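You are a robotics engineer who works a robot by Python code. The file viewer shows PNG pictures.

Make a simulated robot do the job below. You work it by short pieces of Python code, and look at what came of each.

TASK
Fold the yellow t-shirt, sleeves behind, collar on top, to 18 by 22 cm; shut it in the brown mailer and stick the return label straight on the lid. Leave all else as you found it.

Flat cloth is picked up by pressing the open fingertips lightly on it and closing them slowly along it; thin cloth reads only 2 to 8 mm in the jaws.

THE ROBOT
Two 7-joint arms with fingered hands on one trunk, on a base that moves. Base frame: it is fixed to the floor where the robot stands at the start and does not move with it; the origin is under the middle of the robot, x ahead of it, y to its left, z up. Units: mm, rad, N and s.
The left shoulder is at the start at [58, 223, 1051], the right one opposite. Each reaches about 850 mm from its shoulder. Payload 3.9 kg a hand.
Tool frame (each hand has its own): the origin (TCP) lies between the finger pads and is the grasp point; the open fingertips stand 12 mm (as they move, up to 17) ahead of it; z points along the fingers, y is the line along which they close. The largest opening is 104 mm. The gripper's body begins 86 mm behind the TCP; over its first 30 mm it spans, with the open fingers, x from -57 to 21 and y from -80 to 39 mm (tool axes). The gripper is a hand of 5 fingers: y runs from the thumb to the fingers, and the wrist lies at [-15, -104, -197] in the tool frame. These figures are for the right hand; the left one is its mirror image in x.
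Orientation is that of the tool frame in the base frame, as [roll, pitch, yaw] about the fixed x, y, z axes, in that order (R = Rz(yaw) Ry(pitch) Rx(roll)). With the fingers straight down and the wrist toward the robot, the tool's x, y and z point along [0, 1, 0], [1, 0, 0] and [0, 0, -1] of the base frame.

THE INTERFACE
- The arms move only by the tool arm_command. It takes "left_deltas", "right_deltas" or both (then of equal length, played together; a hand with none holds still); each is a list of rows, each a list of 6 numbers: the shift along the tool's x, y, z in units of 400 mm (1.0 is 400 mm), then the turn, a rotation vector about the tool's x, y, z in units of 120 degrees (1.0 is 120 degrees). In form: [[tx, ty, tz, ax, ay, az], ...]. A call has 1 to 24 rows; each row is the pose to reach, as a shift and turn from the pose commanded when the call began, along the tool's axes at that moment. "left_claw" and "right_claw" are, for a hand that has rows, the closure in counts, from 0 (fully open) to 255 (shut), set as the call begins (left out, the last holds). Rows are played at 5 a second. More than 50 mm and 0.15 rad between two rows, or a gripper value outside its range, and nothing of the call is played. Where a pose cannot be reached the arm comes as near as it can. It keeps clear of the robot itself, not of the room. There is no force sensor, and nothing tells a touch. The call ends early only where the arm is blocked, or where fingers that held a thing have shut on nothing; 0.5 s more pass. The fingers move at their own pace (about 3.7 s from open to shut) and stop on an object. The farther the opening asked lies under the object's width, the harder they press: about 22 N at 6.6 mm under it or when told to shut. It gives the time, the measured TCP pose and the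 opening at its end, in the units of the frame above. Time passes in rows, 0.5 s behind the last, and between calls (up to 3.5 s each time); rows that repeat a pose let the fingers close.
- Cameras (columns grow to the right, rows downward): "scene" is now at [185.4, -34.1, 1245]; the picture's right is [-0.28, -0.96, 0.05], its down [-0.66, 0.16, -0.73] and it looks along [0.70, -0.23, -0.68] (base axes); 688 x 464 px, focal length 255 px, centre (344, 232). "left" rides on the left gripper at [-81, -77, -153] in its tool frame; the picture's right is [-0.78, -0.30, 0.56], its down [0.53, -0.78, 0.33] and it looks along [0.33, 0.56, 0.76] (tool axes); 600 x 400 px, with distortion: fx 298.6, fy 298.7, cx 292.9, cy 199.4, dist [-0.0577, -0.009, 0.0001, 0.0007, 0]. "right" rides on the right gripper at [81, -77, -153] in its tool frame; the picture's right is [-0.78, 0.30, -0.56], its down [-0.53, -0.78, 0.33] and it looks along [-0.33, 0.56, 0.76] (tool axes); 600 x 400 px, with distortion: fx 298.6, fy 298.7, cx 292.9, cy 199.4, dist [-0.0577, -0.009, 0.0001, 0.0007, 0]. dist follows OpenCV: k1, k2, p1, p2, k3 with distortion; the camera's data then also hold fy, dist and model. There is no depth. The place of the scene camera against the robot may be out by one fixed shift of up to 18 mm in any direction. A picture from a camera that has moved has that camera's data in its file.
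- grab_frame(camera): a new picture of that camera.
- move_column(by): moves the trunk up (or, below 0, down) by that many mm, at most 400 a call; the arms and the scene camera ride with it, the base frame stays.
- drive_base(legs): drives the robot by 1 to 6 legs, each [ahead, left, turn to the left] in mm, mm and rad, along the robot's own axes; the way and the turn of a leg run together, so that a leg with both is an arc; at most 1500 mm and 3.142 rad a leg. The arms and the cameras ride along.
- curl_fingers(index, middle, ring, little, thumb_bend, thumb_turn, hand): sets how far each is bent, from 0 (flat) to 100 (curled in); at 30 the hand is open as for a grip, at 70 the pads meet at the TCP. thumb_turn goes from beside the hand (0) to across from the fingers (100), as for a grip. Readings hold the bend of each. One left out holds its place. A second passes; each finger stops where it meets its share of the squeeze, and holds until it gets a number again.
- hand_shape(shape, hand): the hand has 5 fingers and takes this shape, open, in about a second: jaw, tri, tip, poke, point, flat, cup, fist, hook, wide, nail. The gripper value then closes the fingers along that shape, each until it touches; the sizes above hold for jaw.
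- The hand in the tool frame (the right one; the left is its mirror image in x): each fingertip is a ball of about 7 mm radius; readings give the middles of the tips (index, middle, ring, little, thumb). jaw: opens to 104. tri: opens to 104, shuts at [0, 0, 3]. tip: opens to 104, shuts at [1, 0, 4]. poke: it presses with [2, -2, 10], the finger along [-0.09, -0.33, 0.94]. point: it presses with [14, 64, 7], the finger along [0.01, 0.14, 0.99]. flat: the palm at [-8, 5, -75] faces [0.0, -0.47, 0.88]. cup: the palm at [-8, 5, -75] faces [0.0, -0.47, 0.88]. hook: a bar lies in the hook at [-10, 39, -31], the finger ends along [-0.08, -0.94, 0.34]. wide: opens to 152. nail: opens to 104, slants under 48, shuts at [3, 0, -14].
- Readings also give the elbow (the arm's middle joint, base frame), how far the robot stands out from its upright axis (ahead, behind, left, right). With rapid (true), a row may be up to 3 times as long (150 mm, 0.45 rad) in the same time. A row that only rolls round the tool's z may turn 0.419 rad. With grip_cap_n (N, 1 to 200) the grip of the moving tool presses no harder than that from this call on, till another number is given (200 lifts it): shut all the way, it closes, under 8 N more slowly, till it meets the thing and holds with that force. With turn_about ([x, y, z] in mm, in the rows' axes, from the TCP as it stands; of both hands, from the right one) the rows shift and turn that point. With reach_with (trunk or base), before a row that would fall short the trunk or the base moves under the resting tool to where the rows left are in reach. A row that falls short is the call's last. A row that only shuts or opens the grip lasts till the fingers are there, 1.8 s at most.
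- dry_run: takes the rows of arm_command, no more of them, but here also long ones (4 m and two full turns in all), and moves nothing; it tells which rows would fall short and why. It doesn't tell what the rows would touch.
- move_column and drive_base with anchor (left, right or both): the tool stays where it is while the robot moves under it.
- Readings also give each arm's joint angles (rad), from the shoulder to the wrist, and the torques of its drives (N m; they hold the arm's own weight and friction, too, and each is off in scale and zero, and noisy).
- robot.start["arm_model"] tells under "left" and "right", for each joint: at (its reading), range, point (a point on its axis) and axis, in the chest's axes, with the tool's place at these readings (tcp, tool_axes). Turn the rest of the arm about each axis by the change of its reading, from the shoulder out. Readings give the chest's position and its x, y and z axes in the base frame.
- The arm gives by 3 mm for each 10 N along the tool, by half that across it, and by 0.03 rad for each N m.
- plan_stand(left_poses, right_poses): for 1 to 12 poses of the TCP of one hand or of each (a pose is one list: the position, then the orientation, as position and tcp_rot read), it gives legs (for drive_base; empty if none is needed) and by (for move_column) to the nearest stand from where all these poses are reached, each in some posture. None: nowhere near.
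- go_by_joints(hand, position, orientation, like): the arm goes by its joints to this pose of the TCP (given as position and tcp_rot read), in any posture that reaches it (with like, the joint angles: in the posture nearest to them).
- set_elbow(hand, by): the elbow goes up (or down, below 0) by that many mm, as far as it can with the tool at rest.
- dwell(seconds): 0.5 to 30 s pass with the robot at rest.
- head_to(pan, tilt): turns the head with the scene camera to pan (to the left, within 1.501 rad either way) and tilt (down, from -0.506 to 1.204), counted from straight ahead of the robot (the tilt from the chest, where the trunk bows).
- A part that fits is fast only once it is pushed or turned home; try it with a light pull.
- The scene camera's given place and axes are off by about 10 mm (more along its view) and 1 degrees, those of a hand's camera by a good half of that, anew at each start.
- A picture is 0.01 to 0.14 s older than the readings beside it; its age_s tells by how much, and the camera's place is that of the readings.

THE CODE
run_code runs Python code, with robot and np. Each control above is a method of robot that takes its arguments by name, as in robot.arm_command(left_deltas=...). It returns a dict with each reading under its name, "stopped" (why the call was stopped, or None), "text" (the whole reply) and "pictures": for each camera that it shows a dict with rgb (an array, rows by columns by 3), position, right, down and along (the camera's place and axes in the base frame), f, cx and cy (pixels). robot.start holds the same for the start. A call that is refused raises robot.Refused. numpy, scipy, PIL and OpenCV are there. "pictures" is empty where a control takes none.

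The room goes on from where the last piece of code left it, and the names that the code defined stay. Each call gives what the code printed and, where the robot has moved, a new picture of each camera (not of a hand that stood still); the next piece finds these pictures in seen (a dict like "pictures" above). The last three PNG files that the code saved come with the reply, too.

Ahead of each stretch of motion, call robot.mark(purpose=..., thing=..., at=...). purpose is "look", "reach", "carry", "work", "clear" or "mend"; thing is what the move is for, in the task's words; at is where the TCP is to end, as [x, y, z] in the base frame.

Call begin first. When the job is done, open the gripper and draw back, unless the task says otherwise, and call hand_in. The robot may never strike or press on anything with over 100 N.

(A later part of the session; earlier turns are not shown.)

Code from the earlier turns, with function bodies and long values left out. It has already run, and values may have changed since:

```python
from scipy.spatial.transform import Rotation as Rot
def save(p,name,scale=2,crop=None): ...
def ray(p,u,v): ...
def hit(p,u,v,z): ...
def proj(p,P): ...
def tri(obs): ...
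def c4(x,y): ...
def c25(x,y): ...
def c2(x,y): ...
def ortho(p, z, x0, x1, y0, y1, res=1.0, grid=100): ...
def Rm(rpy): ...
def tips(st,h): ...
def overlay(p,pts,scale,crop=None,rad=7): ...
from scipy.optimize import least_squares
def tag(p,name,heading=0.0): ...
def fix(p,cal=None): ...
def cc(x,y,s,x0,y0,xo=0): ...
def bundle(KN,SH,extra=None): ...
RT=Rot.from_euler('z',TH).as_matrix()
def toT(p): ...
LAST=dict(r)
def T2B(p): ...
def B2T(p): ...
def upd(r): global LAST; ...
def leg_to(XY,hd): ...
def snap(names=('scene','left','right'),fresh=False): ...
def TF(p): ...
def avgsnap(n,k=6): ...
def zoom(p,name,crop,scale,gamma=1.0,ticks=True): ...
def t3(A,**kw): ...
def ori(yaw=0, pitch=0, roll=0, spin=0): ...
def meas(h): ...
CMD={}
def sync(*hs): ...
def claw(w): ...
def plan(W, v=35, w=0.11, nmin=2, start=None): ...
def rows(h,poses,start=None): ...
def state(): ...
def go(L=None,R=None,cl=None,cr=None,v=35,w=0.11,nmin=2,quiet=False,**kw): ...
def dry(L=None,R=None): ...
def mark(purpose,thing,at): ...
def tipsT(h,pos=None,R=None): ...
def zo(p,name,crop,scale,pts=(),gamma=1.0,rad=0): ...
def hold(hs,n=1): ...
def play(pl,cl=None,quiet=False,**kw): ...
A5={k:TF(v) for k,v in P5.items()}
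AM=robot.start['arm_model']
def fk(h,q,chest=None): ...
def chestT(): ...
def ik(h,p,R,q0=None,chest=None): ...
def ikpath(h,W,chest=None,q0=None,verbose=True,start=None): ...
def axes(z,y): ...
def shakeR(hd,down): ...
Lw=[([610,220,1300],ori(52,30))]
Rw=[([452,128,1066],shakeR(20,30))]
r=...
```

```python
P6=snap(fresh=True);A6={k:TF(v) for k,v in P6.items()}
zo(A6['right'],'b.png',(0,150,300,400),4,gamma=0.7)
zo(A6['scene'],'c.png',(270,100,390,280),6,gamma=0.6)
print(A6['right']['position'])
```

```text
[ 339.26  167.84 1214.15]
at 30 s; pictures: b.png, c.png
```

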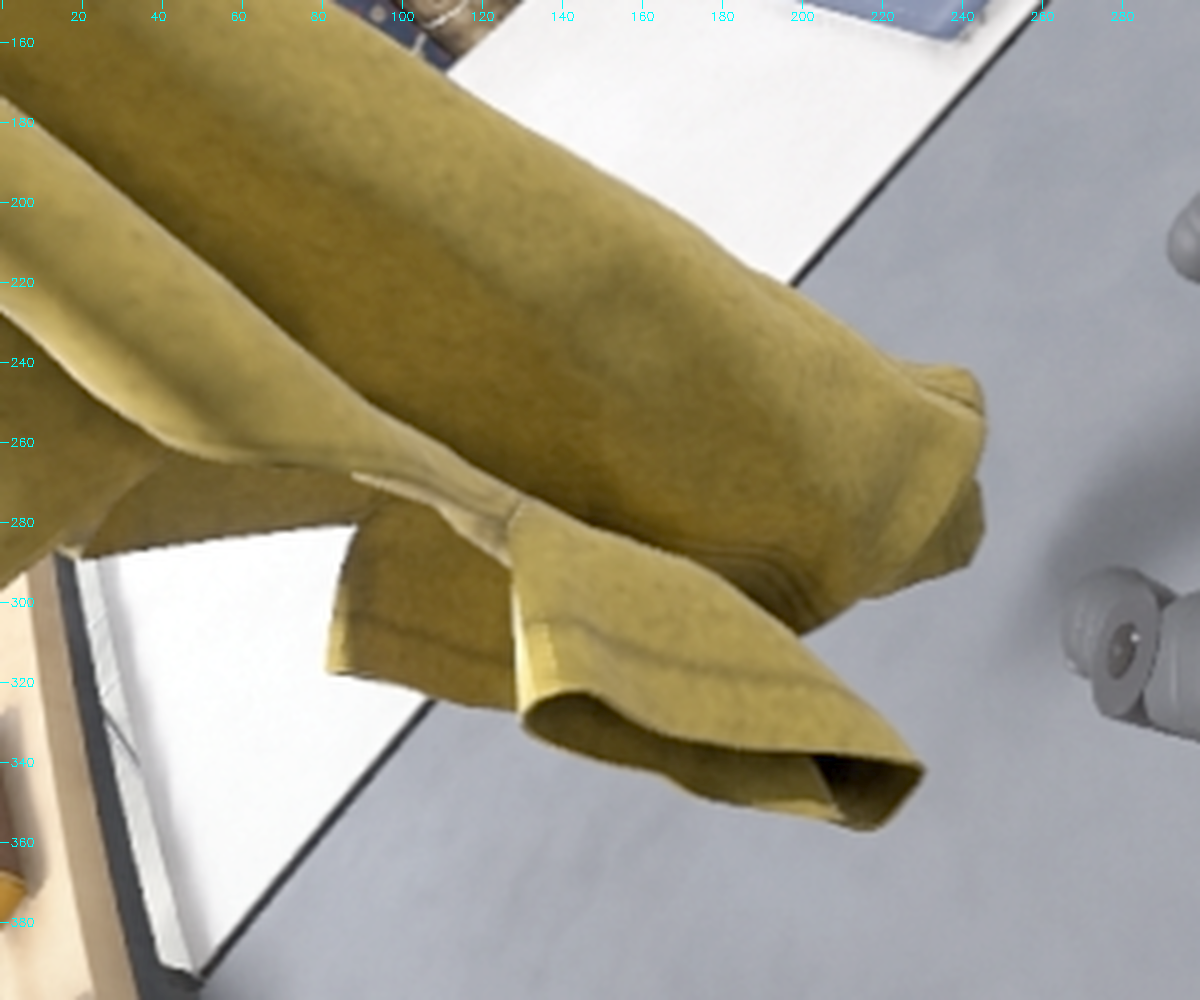

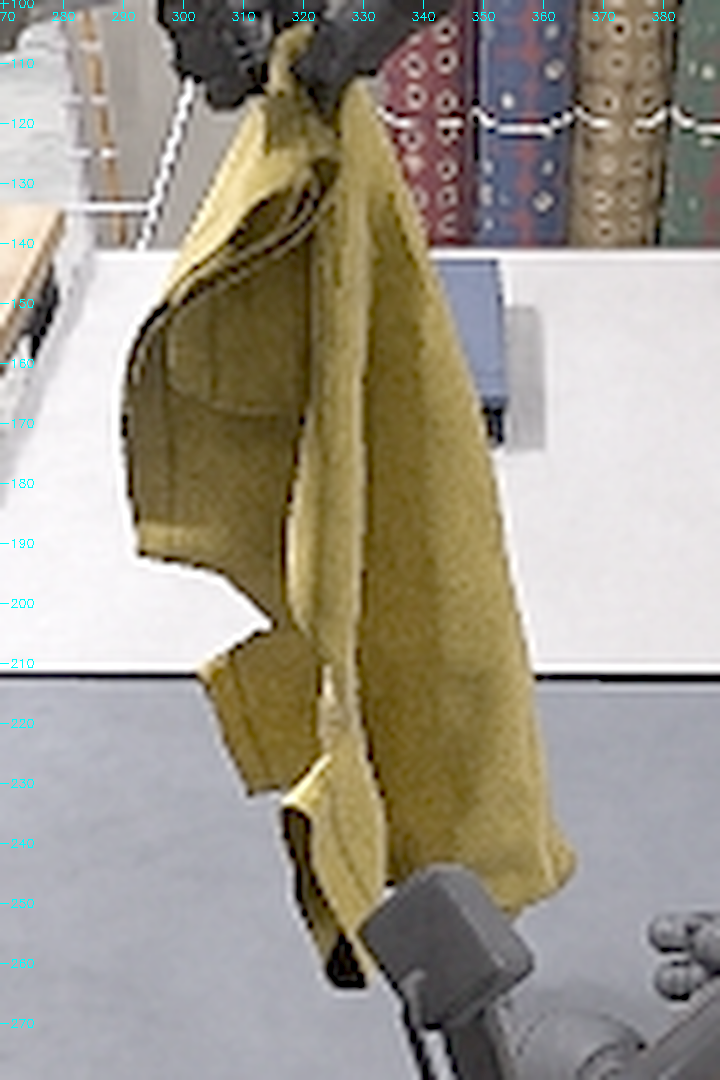

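```python
print('underarm corner',t3(A6,scene=(316.5,233),right=(129.5,327)))
print('outer corner R',t3(A6,scene=(330.5,264),right=(230,342)))
print('outer corner L',t3(A6,scene=(324,263),right=(216,356)))
print('armpit',t3(A6,scene=(325,225),right=(127,282)))
print('B underarm',t3(A6,scene=(303,211),right=(82,317)))
print('hem2',t3(A6,scene=(292,191),right=(3,296)))
print('collar',t3(A6,scene=(365,243),right=(243,244)))
for uv in ((230,342),(216,356)): print(hit(A6['right'],*uv,977))
```

```text
underarm corner (array([ 549.2,  234.9, 1055. ]), [0.7, 0.7])
outer corner R (array([513.6, 202.7, 989.3]), [0.9, 0.9])
outer corner L (array([517.6, 218.6, 988.2]), [0.6, 0.6])
armpit (array([ 553. ,  211.7, 1078.5]), [2.8, 2.8])
B underarm (array([ 680.1,  287.7, 1015.6]), [1.9, 1.9])
hem2 (array([ 657.9,  298.5, 1099.4]), [3.8, 3.8])
collar (array([634.8, 112.8, 936.8]), [2.3, 2.3])
[522.22 203.99 977.  ]
[525.73 220.72 977.  ]
at 30 s; pictures: none, as the robot has not moved
```

```python
mark('reach','yellow t-shirt sleeve',[558,210,999])
r=go(R=[([497,214,1026],shakeR(18,30))],cr=claw(60),v=25)
P7=snap(fresh=True);A7={k:TF(v) for k,v in P7.items()}
zo(A7['right'],'b.png',(80,100,400,400),3.5,gamma=0.7)
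```

```text
left [ 609.7  221.1 1300.6] err [-0.3  1.1  0.6] rot err 0.007 w 0.0 q [ 1.97 -0.1  -1.67  1.    0.81 -2.01  1.65] elb [ 327.  342. 1384.]
right [ 496.7  213.5 1026.6] err [-0.3 -0.5  0.6] rot err 0.005 w 59.6 q [ 1.53 -0.06 -2.01  1.76 -2.56  1.95  0.38] elb [ 354.  -12. 1240.]
t 32.3 chest [  -9.  173. 1261.] [-376.0, 16.0]
at 32 s; pictures: scene, right, b.png
```

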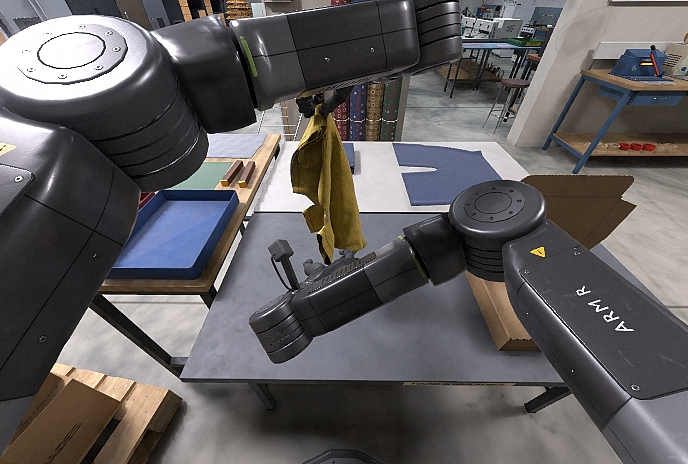

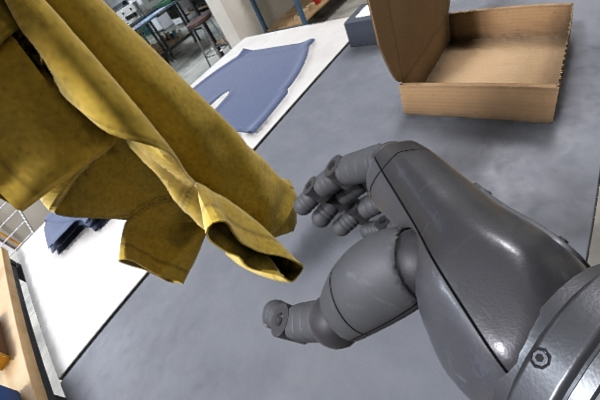

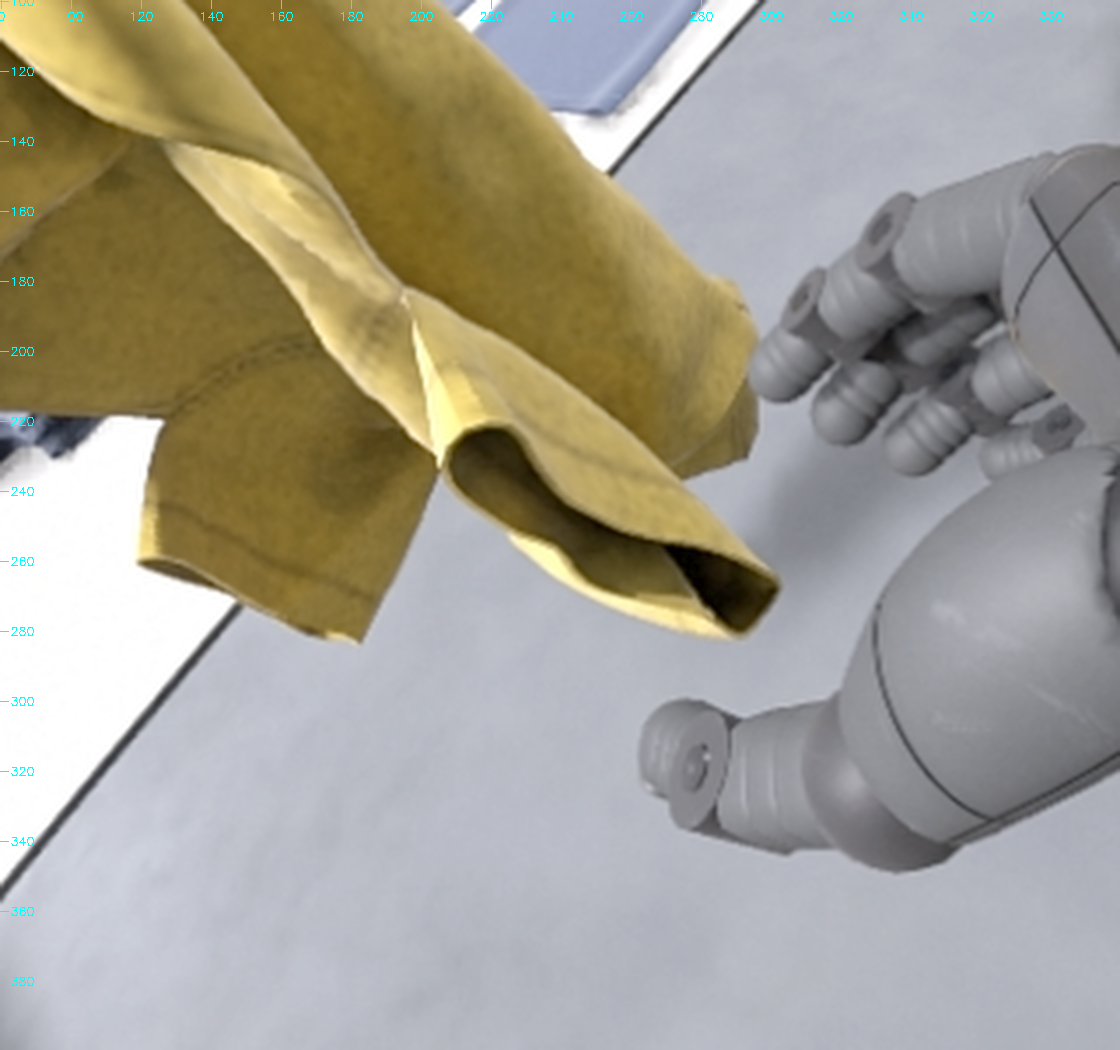

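```python
def t2(*obs):
    X,e=tri([(p,*uv) for p,uv in obs]);return X.round(1),e
print('underarm',t2((A6['right'],(129.5,327)),(A7['right'],(205,233))))
print('outer R',t2((A6['right'],(230,342)),(A7['right'],(302,266))))
print('outer L',t2((A6['right'],(216,356)),(A7['right'],(291,281))))
print('armpit',t2((A6['right'],(128,276)),(A7['right'],(196,184))))
print('B underarm',t2((A6['right'],(82,317)),(A7['right'],(119,260))))
print('B outer',t2((A6['scene'],(311,232)),(A7['right'],(182,283))))
print('hem2',t2((A6['scene'],(292,191)),(A7['right'],(20,209))))
```

```text
underarm (array([ 545.1,  234.3, 1056.2]), [0.9, 0.9])
outer R (array([523.7, 204.3, 975. ]), [0.0, 0.0])
outer L (array([521.9, 220. , 980.5]), [0.9, 0.9])
armpit (array([ 575.8,  209.1, 1067.3]), [1.2, 1.2])
B underarm (array([ 682.5,  290.2, 1012.3]), [0.3, 0.3])
B outer (array([713.6, 276.8, 907. ]), [1.4, 1.4])
hem2 (array([ 620.4,  291.8, 1121.3]), [0.7, 0.7])
at 32 s; pictures: none, as the robot has not moved
```

```python
r=go(R=[([535,214,1003],None),([557,204,992],None)],v=20,quiet=True)
r=play(hold(['right'],2),{'right':255})
print(LAST['right_fingertips'])
```

```text
left [ 609.8  221.1 1300.6] err [-0.2  1.1  0.6] rot err 0.007 w 0.0 q [ 1.96 -0.1  -1.67  1.    0.8  -2.01  1.66] elb [ 328.  343. 1385.]
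right [557.2 202.9 992.4] err [ 0.2 -1.1  0.4] rot err 0.005 w 0.0 q [ 1.45 -0.02 -2.03  1.56 -2.68  1.77  0.28] elb [ 352.  -25. 1215.]
t 37.0 chest [  -9.  173. 1262.] [-376.0, 16.0]
[[7.7, 4.5, 5.0], [-12.4, -0.1, 3.8], [-26.4, -0.3, 0.5], [-43.4, 1.4, -12.4], [0.6, -5.9, 3.1]]
at 37 s; pictures: scene, right
```

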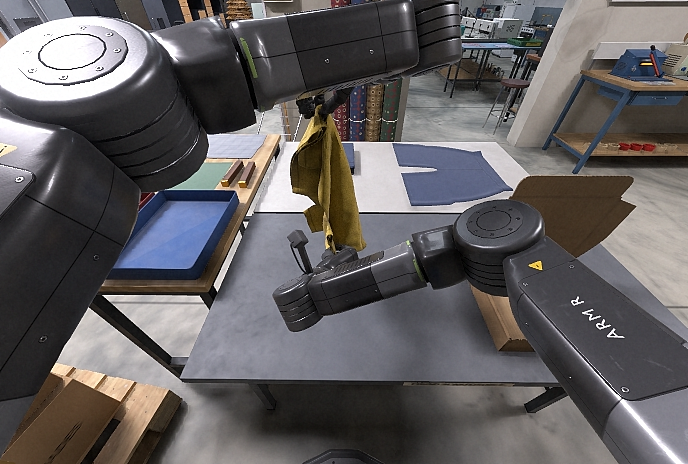

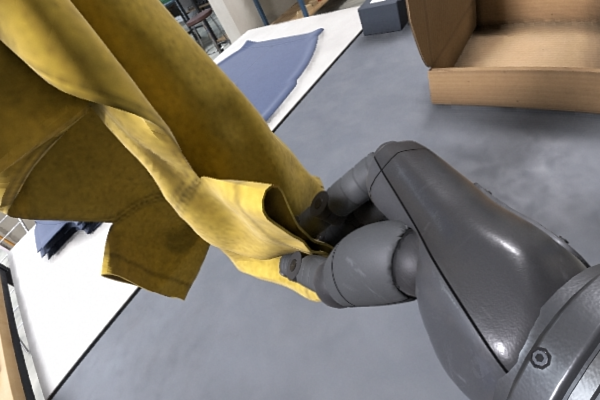

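```python
def slerp(R0,R1,f): return R0@Rot.from_rotvec(f*Rot.from_matrix(R0.T@R1).as_rotvec()).as_matrix()
pL0,RL0=CMD['left'];pR0,RR0=CMD['right']
pL1=np.array([520,335,1270.]);pR1=np.array([520,40,1320.]);RL1=ori(0,35,0);RR1=ori(0,35,-15)
Lw=[];Rw=[]
for f in (0.25,0.5,0.75,1):
    m=(pL0+pR0)/2*(1-f)+(pL1+pR1)/2*f;d=(pL0-pR0)*(1-f)+(pL1-pR1)*f;d*=(285 if f<1 else 299)/np.linalg.norm(d)
    Lw.append((m+d/2,slerp(RL0,RL1,f)));Rw.append((m-d/2,slerp(RR0,RR1,f)))
ikpath('left',Lw);ikpath('right',Rw)
r=dry(L=Lw,R=Rw)
if 'every row is in reach' in r['text']:
    mark('work','yellow t-shirt',pR1)
    r=go(L=Lw,R=Rw,v=28,w=0.11)
```

```text
left [ 591.  257. 1314.] err 0.0 q [ 2.3   0.08 -2.05  1.43  1.21 -1.67  1.83] margin 0.34 j6 elb [ 279.  406. 1474.] wr [ 472.  181. 1408.]
left [ 570.  308. 1311.] err 0.0 q [ 2.31  0.41 -1.97  1.8   1.01 -1.57  1.77] margin 0.43 j6 elb [ 263.  510. 1463.] wr [ 435.  260. 1402.]
left [ 544.  334. 1282.] err 0.0 q [ 2.18  0.69 -1.85  2.07  0.8  -1.49  1.66] margin 0.44 j4 elb [ 249.  590. 1410.] wr [ 400.  316. 1370.]
left [ 520.  335. 1270.] err 0.0 q [ 2.04  0.89 -1.7   2.22  0.7  -1.34  1.48] margin 0.29 j4 elb [ 228.  638. 1361.] wr [ 374.  350. 1355.]
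right [ 544.  155. 1052.] err 0.0 q [ 1.84  0.01 -2.25  1.83 -2.43  1.68  0.13] margin 0.32 j3 elb [ 349.  -37. 1336.] wr [ 390.  176. 1121.]
right [ 533.   91. 1130.] err 0.0 q [ 2.07  0.24 -2.23  2.08 -2.44  1.63 -0.33] margin 0.33 j3 elb [ 318. -112. 1406.] wr [ 382.  112. 1205.]
right [ 528.   54. 1233.] err 0.0 q [ 2.26  0.47 -2.08  2.15 -2.36  1.55 -0.99] margin 0.37 j4 elb [ 266. -183. 1446.] wr [ 379.   75. 1313.]
right [ 520.   40. 1320.] err 0.0 q [ 2.36  0.57 -1.91  2.07 -2.22  1.49 -1.63] margin 0.44 j4 elb [ 235. -210. 1461.] wr [ 374.   65. 1404.]
every row is in reach
left fingertips at the last pose, as now bent (base frame): [[381.0, 490.0, 1270.0], [373.0, 507.0, 1270.0], [363.0, 520.0, 1270.0], [352.0, 532.0, 1281.0], [367.0, 493.0, 1264.0]]
right fingertips at the last pose, as now bent (base frame): [[480.0, 226.0, 1318.0], [478.0, 204.0, 1320.0], [480.0, 191.0, 1326.0], [477.0, 177.0, 1340.0], [471.0, 215.0, 1315.0]]
left [ 519.8  336.  1270.8] err [-0.2  1.1  0.8] rot err 0.007 w 0.0 q [ 2.11  0.89 -1.76  2.22  0.73 -1.3   1.5 ] elb [ 221.  637. 1372.]
right [ 520.4   40.1 1320.9] err [0.4 0.  0.9] rot err 0.005 w 0.0 q [ 2.58  0.48 -2.15  2.07 -2.12  1.32 -1.51] elb [ 197. -186. 1508.]
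t 46.0 chest [ -11.  174. 1261.] [-376.0, 16.0]
at 46 s; pictures: scene, right, left
```

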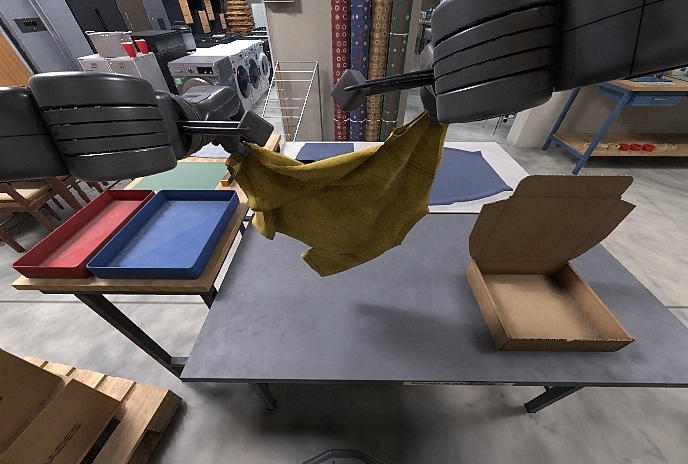

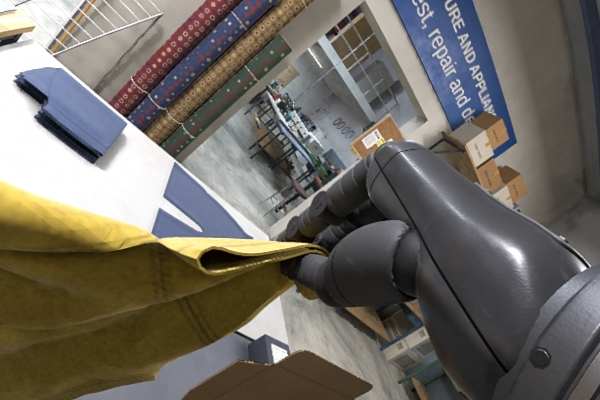

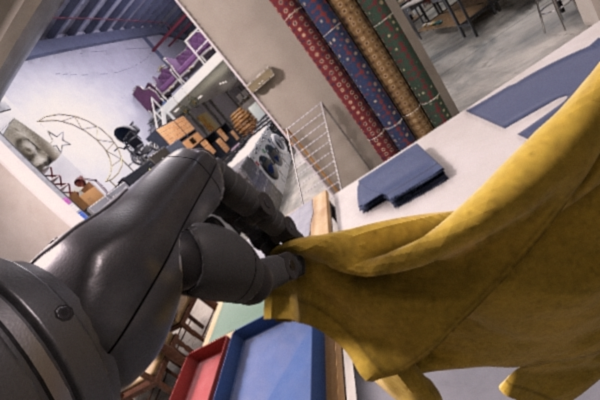

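```python
P8=snap(fresh=True);A8={k:TF(v) for k,v in P8.items()}
zo(A8['scene'],'a.png',(215,100,460,290),6,gamma=0.6)
zo(A8['left'],'b.png',(240,60,600,400),3.5,gamma=0.7)
zo(A8['right'],'c.png',(0,160,400,400),3.5,gamma=0.7)
```

```text
at 47 s; pictures: a.png, b.png, c.png
```

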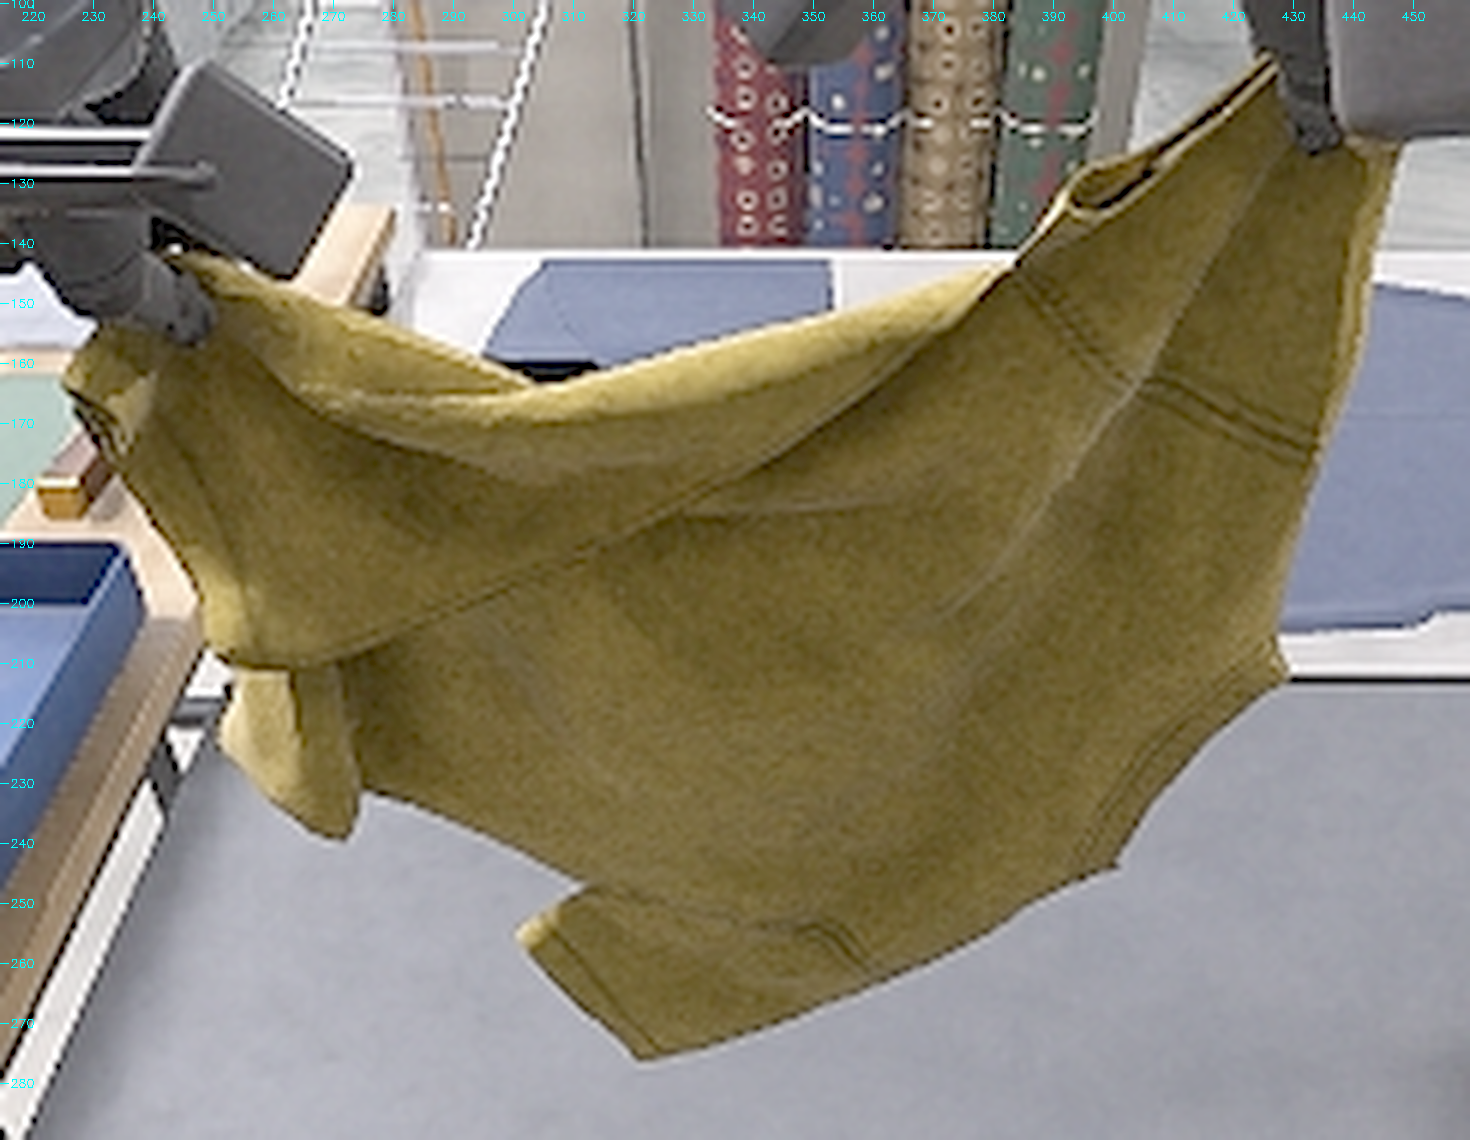

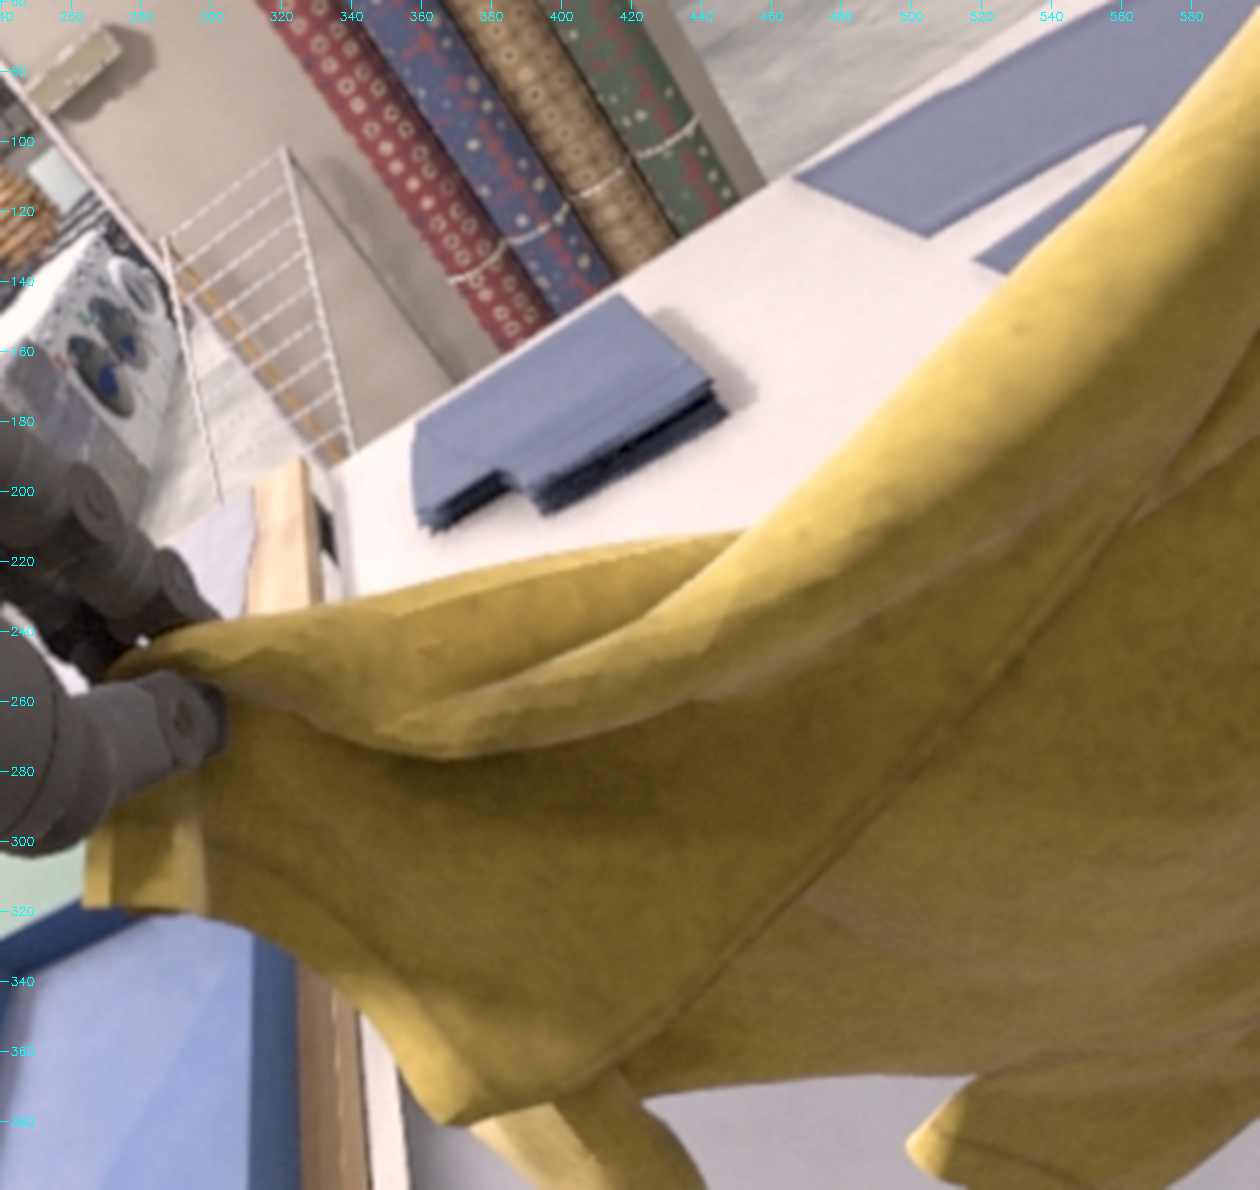

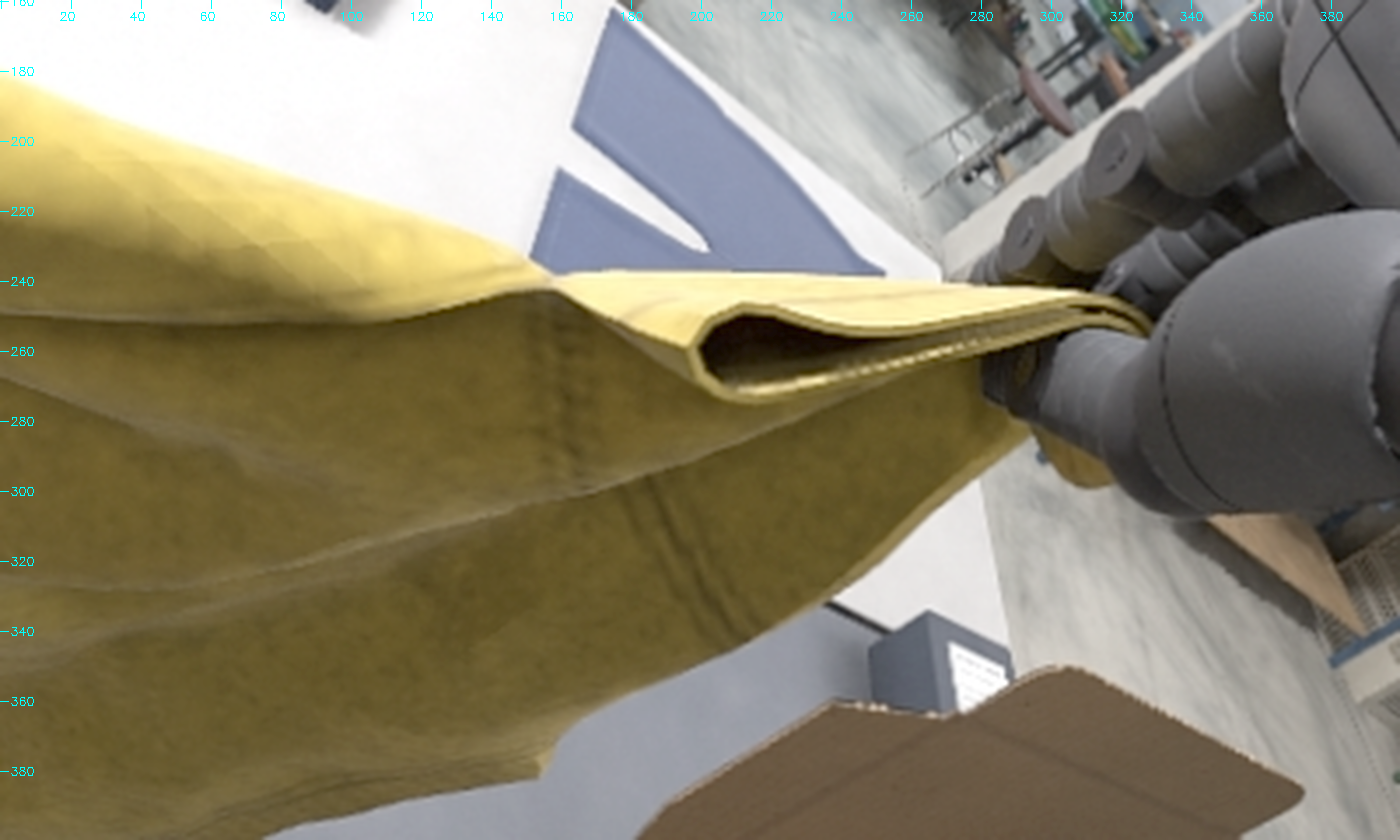

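```python
cA=t3(A8,scene=(249,208),left=(368,380));print('cornerA',cA)
g=t3(A8,scene=(225,164),left=(264,318));print('hem at grasp',g,np.linalg.norm(cA[0]-g[0]))
aA=t3(A8,scene=(383,144),right=(156,240));print('armpitA',aA,np.linalg.norm(cA[0]-aA[0]))
print('underarmA',t3(A8,scene=(391,132),right=(197,260)))
shA=t3(A8,scene=(434,175),right=(212,345));print('shoulderA',shA)
nA=t3(A8,scene=(429,212),right=(154,381));print('neckA',nA)
print('underarmB',t3(A8,scene=(300,255),left=(498,387)))
print('armpitB',t3(A8,scene=(314,247),left=(518,367)))
```

```text
cornerA (array([ 485.3,  340.9, 1172.7]), [0.8, 0.8])
hem at grasp (array([ 483.9,  357.5, 1259.7]), [1.0, 1.0]) 88.58058478018758
armpitA (array([ 513.3,  110.7, 1279.6]), [0.5, 0.5]) 255.35005384765432
underarmA (array([ 475. ,  107.6, 1312.6]), [0.3, 0.3])
shoulderA (array([ 519.7,   15.9, 1220.9]), [0.5, 0.5])
neckA (array([ 536.5,   -0.2, 1126.3]), [0.8, 0.8])
underarmB (array([556.4, 283.8, 972.6]), [0.0, 0.0])
armpitB (array([ 555.2,  250.3, 1000.7]), [4.4, 4.4])
at 47 s; pictures: none, as the robot has not moved
```

```python
def shakeL(hd,down):
    a=np.radians(hd);d=np.radians(down)
    return axes([np.cos(a)*np.cos(d),np.sin(a)*np.cos(d),-np.sin(d)],[-np.sin(a),np.cos(a),0])
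RL1=shakeL(-65,20);RL0=CMD['left'][1]
Lw=[([530,315,1170],slerp(RL0,RL1,0.5)),([540,255,1080],RL1)]
Rw=[([530,85,1335],ori(0,35,-5)),([540,125,1350],ori(0,35,5))]
back=np.array([540,255,1080])-RL1[:,2]*85+[0,0,-50]
ikpath('left',Lw+[(back,None)]);ikpath('right',Rw)
r=dry(L=Lw+[(back,None)],R=Rw+[(None,None)])
if 'every row is in reach' in r['text']:
    mark('work','yellow t-shirt',[540,255,1080])
    r=go(L=Lw,R=Rw,v=30,w=0.12,quiet=True)
    mark('reach','yellow t-shirt hem corner',back)
    pl=plan({'left':[(back,None)]},v=20);pl['left']=[CMD['left']]*4+pl['left']
    r=play(pl,{'left':claw(60)})
```

```text
left [ 530.  315. 1170.] err 0.0 q [ 1.51  1.03 -1.47  2.22  0.48 -1.03  1.94] margin 0.30 j4 elb [ 214.  668. 1250.] wr [ 395.  383. 1247.]
left [ 540.  255. 1080.] err 0.0 q [ 0.59  0.75 -0.78  2.05  0.24 -0.73  2.08] margin 0.46 j4 elb [ 177.  610. 1060.] wr [ 412.  360. 1118.]
left [ 506.  327. 1059.] err 0.0 q [ 0.3   0.92 -0.54  2.12  0.36 -0.55  1.96] margin 0.39 j4 elb [ 105.  652. 1069.] wr [ 379.  432. 1097.]
right [ 530.   85. 1335.] err 0.0 q [ 2.33  0.55 -1.84  1.99 -2.2   1.37 -1.6 ] margin 0.52 j4 elb [ 241. -201. 1458.] wr [ 383.   83. 1420.]
right [ 540.  125. 1350.] err 0.0 q [ 2.26  0.53 -1.75  1.92 -2.21  1.27 -1.57] margin 0.59 j4 elb [ 255. -197. 1445.] wr [ 395.   97. 1433.]
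every row is in reach
left fingertips at the last pose, as now bent (base frame): [[370.0, 482.0, 1065.0], [364.0, 485.0, 1048.0], [355.0, 488.0, 1034.0], [344.0, 501.0, 1025.0], [357.0, 475.0, 1059.0]]
right fingertips at the last pose, as now bent (base frame): [[467.0, 314.0, 1350.0], [470.0, 293.0, 1346.0], [475.0, 279.0, 1348.0], [476.0, 261.0, 1358.0], [461.0, 303.0, 1345.0]]
left [ 505.7  328.2 1059.5] err [-0.6  0.8  0.4] rot err 0.006 w 58.5 q [ 0.82  1.16 -1.22  2.13 -0.1  -0.49  2.7 ] elb [ 142.  688. 1164.]
right [ 540.   124.7 1350.8] err [-0.  -0.3  0.8] rot err 0.004 w 0.0 q [ 2.48  0.47 -2.    1.93 -2.12  1.1  -1.44] elb [ 219. -183. 1493.]
t 53.9 chest [ -11.  174. 1260.] [-376.0, 16.0]
at 54 s; pictures: scene, right, left
```

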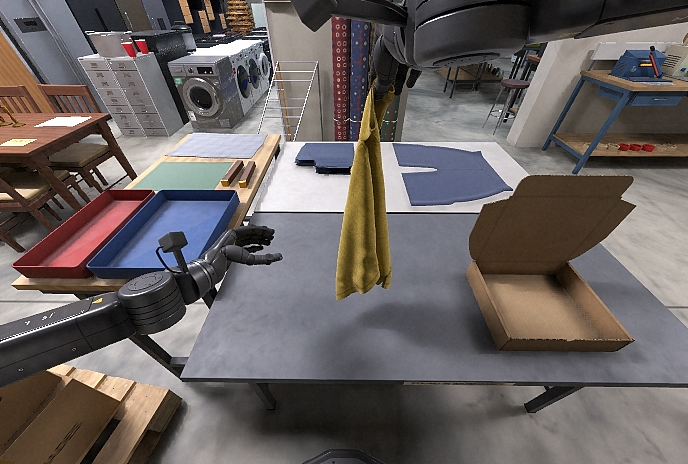

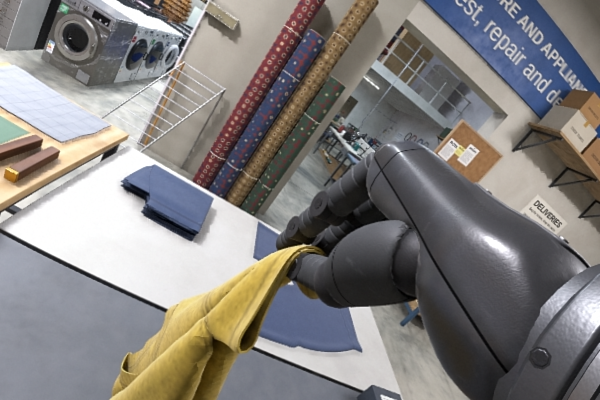

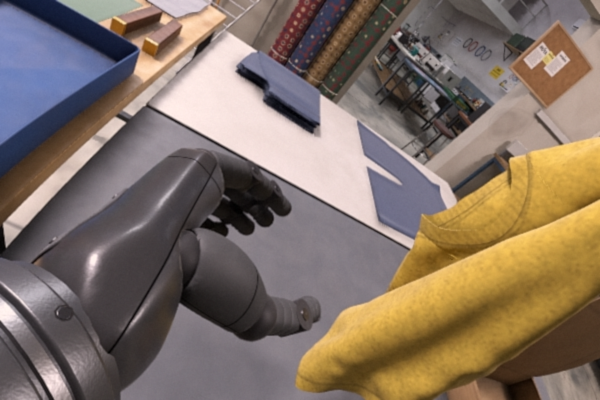

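```python
P9=snap(fresh=True);A9={k:TF(v) for k,v in P9.items()}
zo(A9['scene'],'a.png',(310,70,420,310),5,gamma=0.6)
zo(A9['left'],'b.png',(280,120,600,400),3.5,gamma=0.9)
zo(A9['right'],'c.png',(80,220,340,400),4,gamma=0.9)
```

```text
at 56 s; pictures: a.png, b.png, c.png
```

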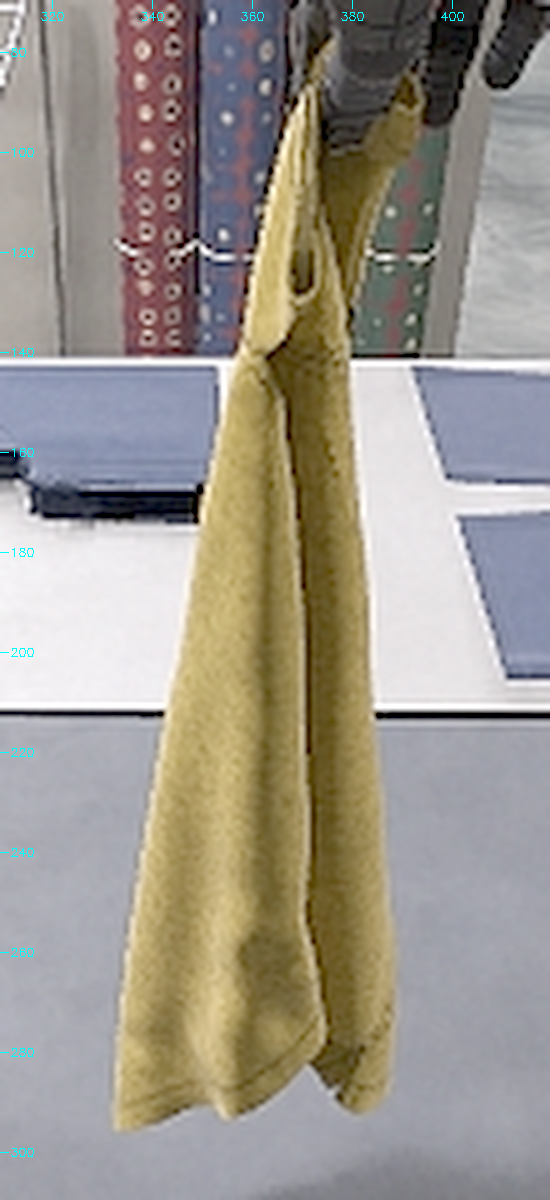

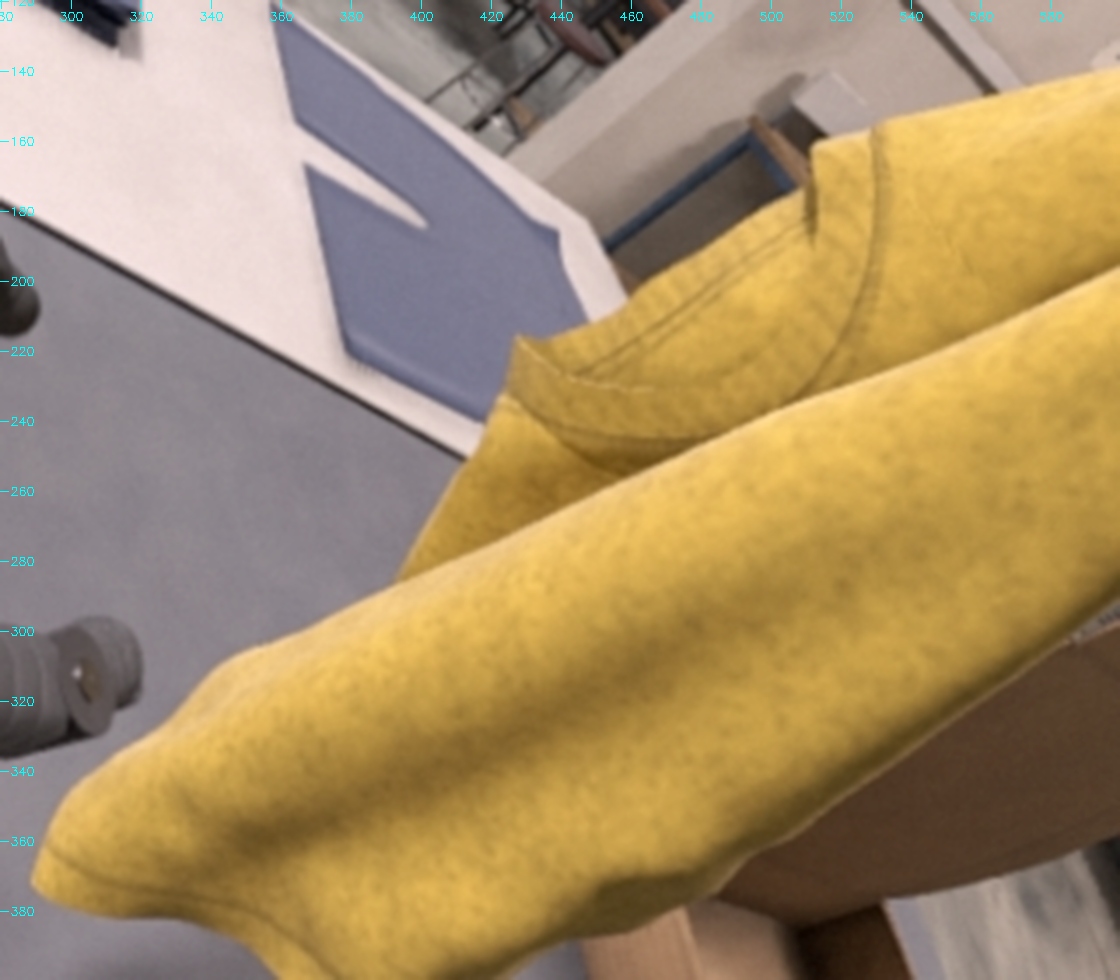

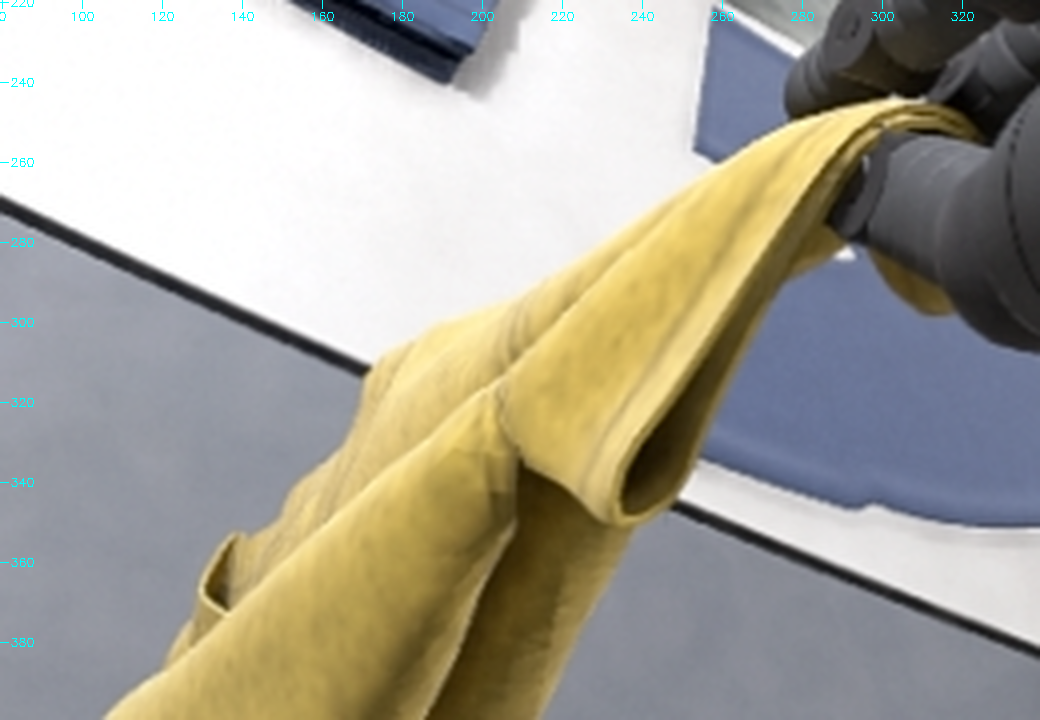

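```python
print(hit(A9['scene'],374,277,1000),t3(A9,scene=(333,295),left=(289,372)))
Rw=[([560,80,1350],ori(5,0,-55))]
ikpath('right',Rw)
r=dry(R=Rw)
if 'every row is in reach' in r['text']:
    mark('work','yellow t-shirt',[560,80,1350])
    r=go(R=Rw,v=30,w=0.10)
```

```text
[ 467.9   107.17 1000.  ] (array([510.1, 202.7, 865.2]), [1.1, 1.1])
right [ 560.   80. 1350.] err 0.0 q [ 2.36 -0.03 -2.08  1.22 -1.74  1.66 -2.59] margin 0.34 j6 elb [ 264.  -22. 1487.] wr [ 479.  190. 1450.]
every row is in reach
right fingertips at the last pose, as now bent (base frame): [[502.0, 271.0, 1341.0], [502.0, 258.0, 1359.0], [505.0, 254.0, 1372.0], [506.0, 256.0, 1393.0], [494.0, 264.0, 1349.0]]
left [ 505.4  328.1 1060.1] err [-0.8  0.7  1. ] rot err 0.005 w 58.5 q [ 0.82  1.16 -1.22  2.13 -0.1  -0.5   2.7 ] elb [ 142.  688. 1165.]
right [ 559.9   78.9 1350.5] err [-0.1 -1.1  0.5] rot err 0.004 w 0.0 q [ 2.38 -0.03 -2.09  1.22 -1.72  1.66 -2.59] elb [ 262.  -23. 1490.]
t 58.7 chest [ -10.  175. 1261.] [-376.0, 16.0]
at 59 s; pictures: scene, right
```

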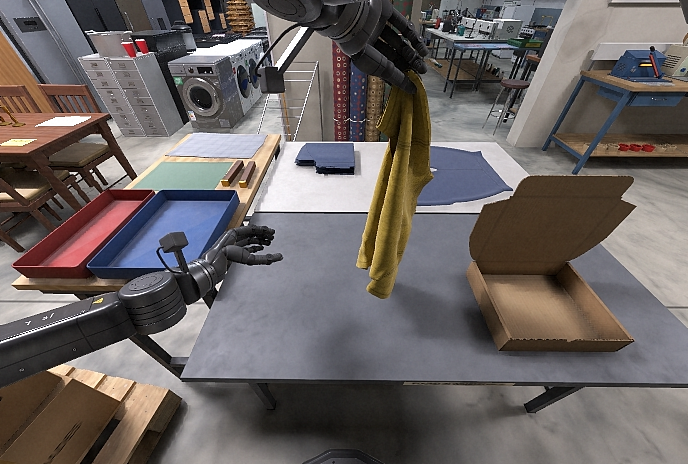

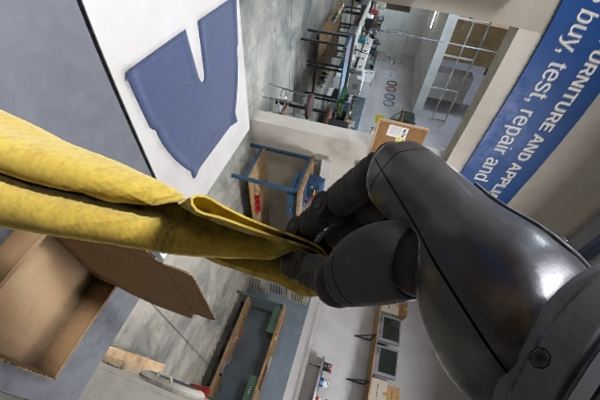

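```python
P10=snap(fresh=True);A10={k:TF(v) for k,v in P10.items()}
zo(A10['scene'],'a.png',(335,70,455,310),5,gamma=0.6)
zo(A10['left'],'b.png',(260,120,600,400),3.5,gamma=0.9)
```

```text
at 62 s; pictures: a.png, b.png
```

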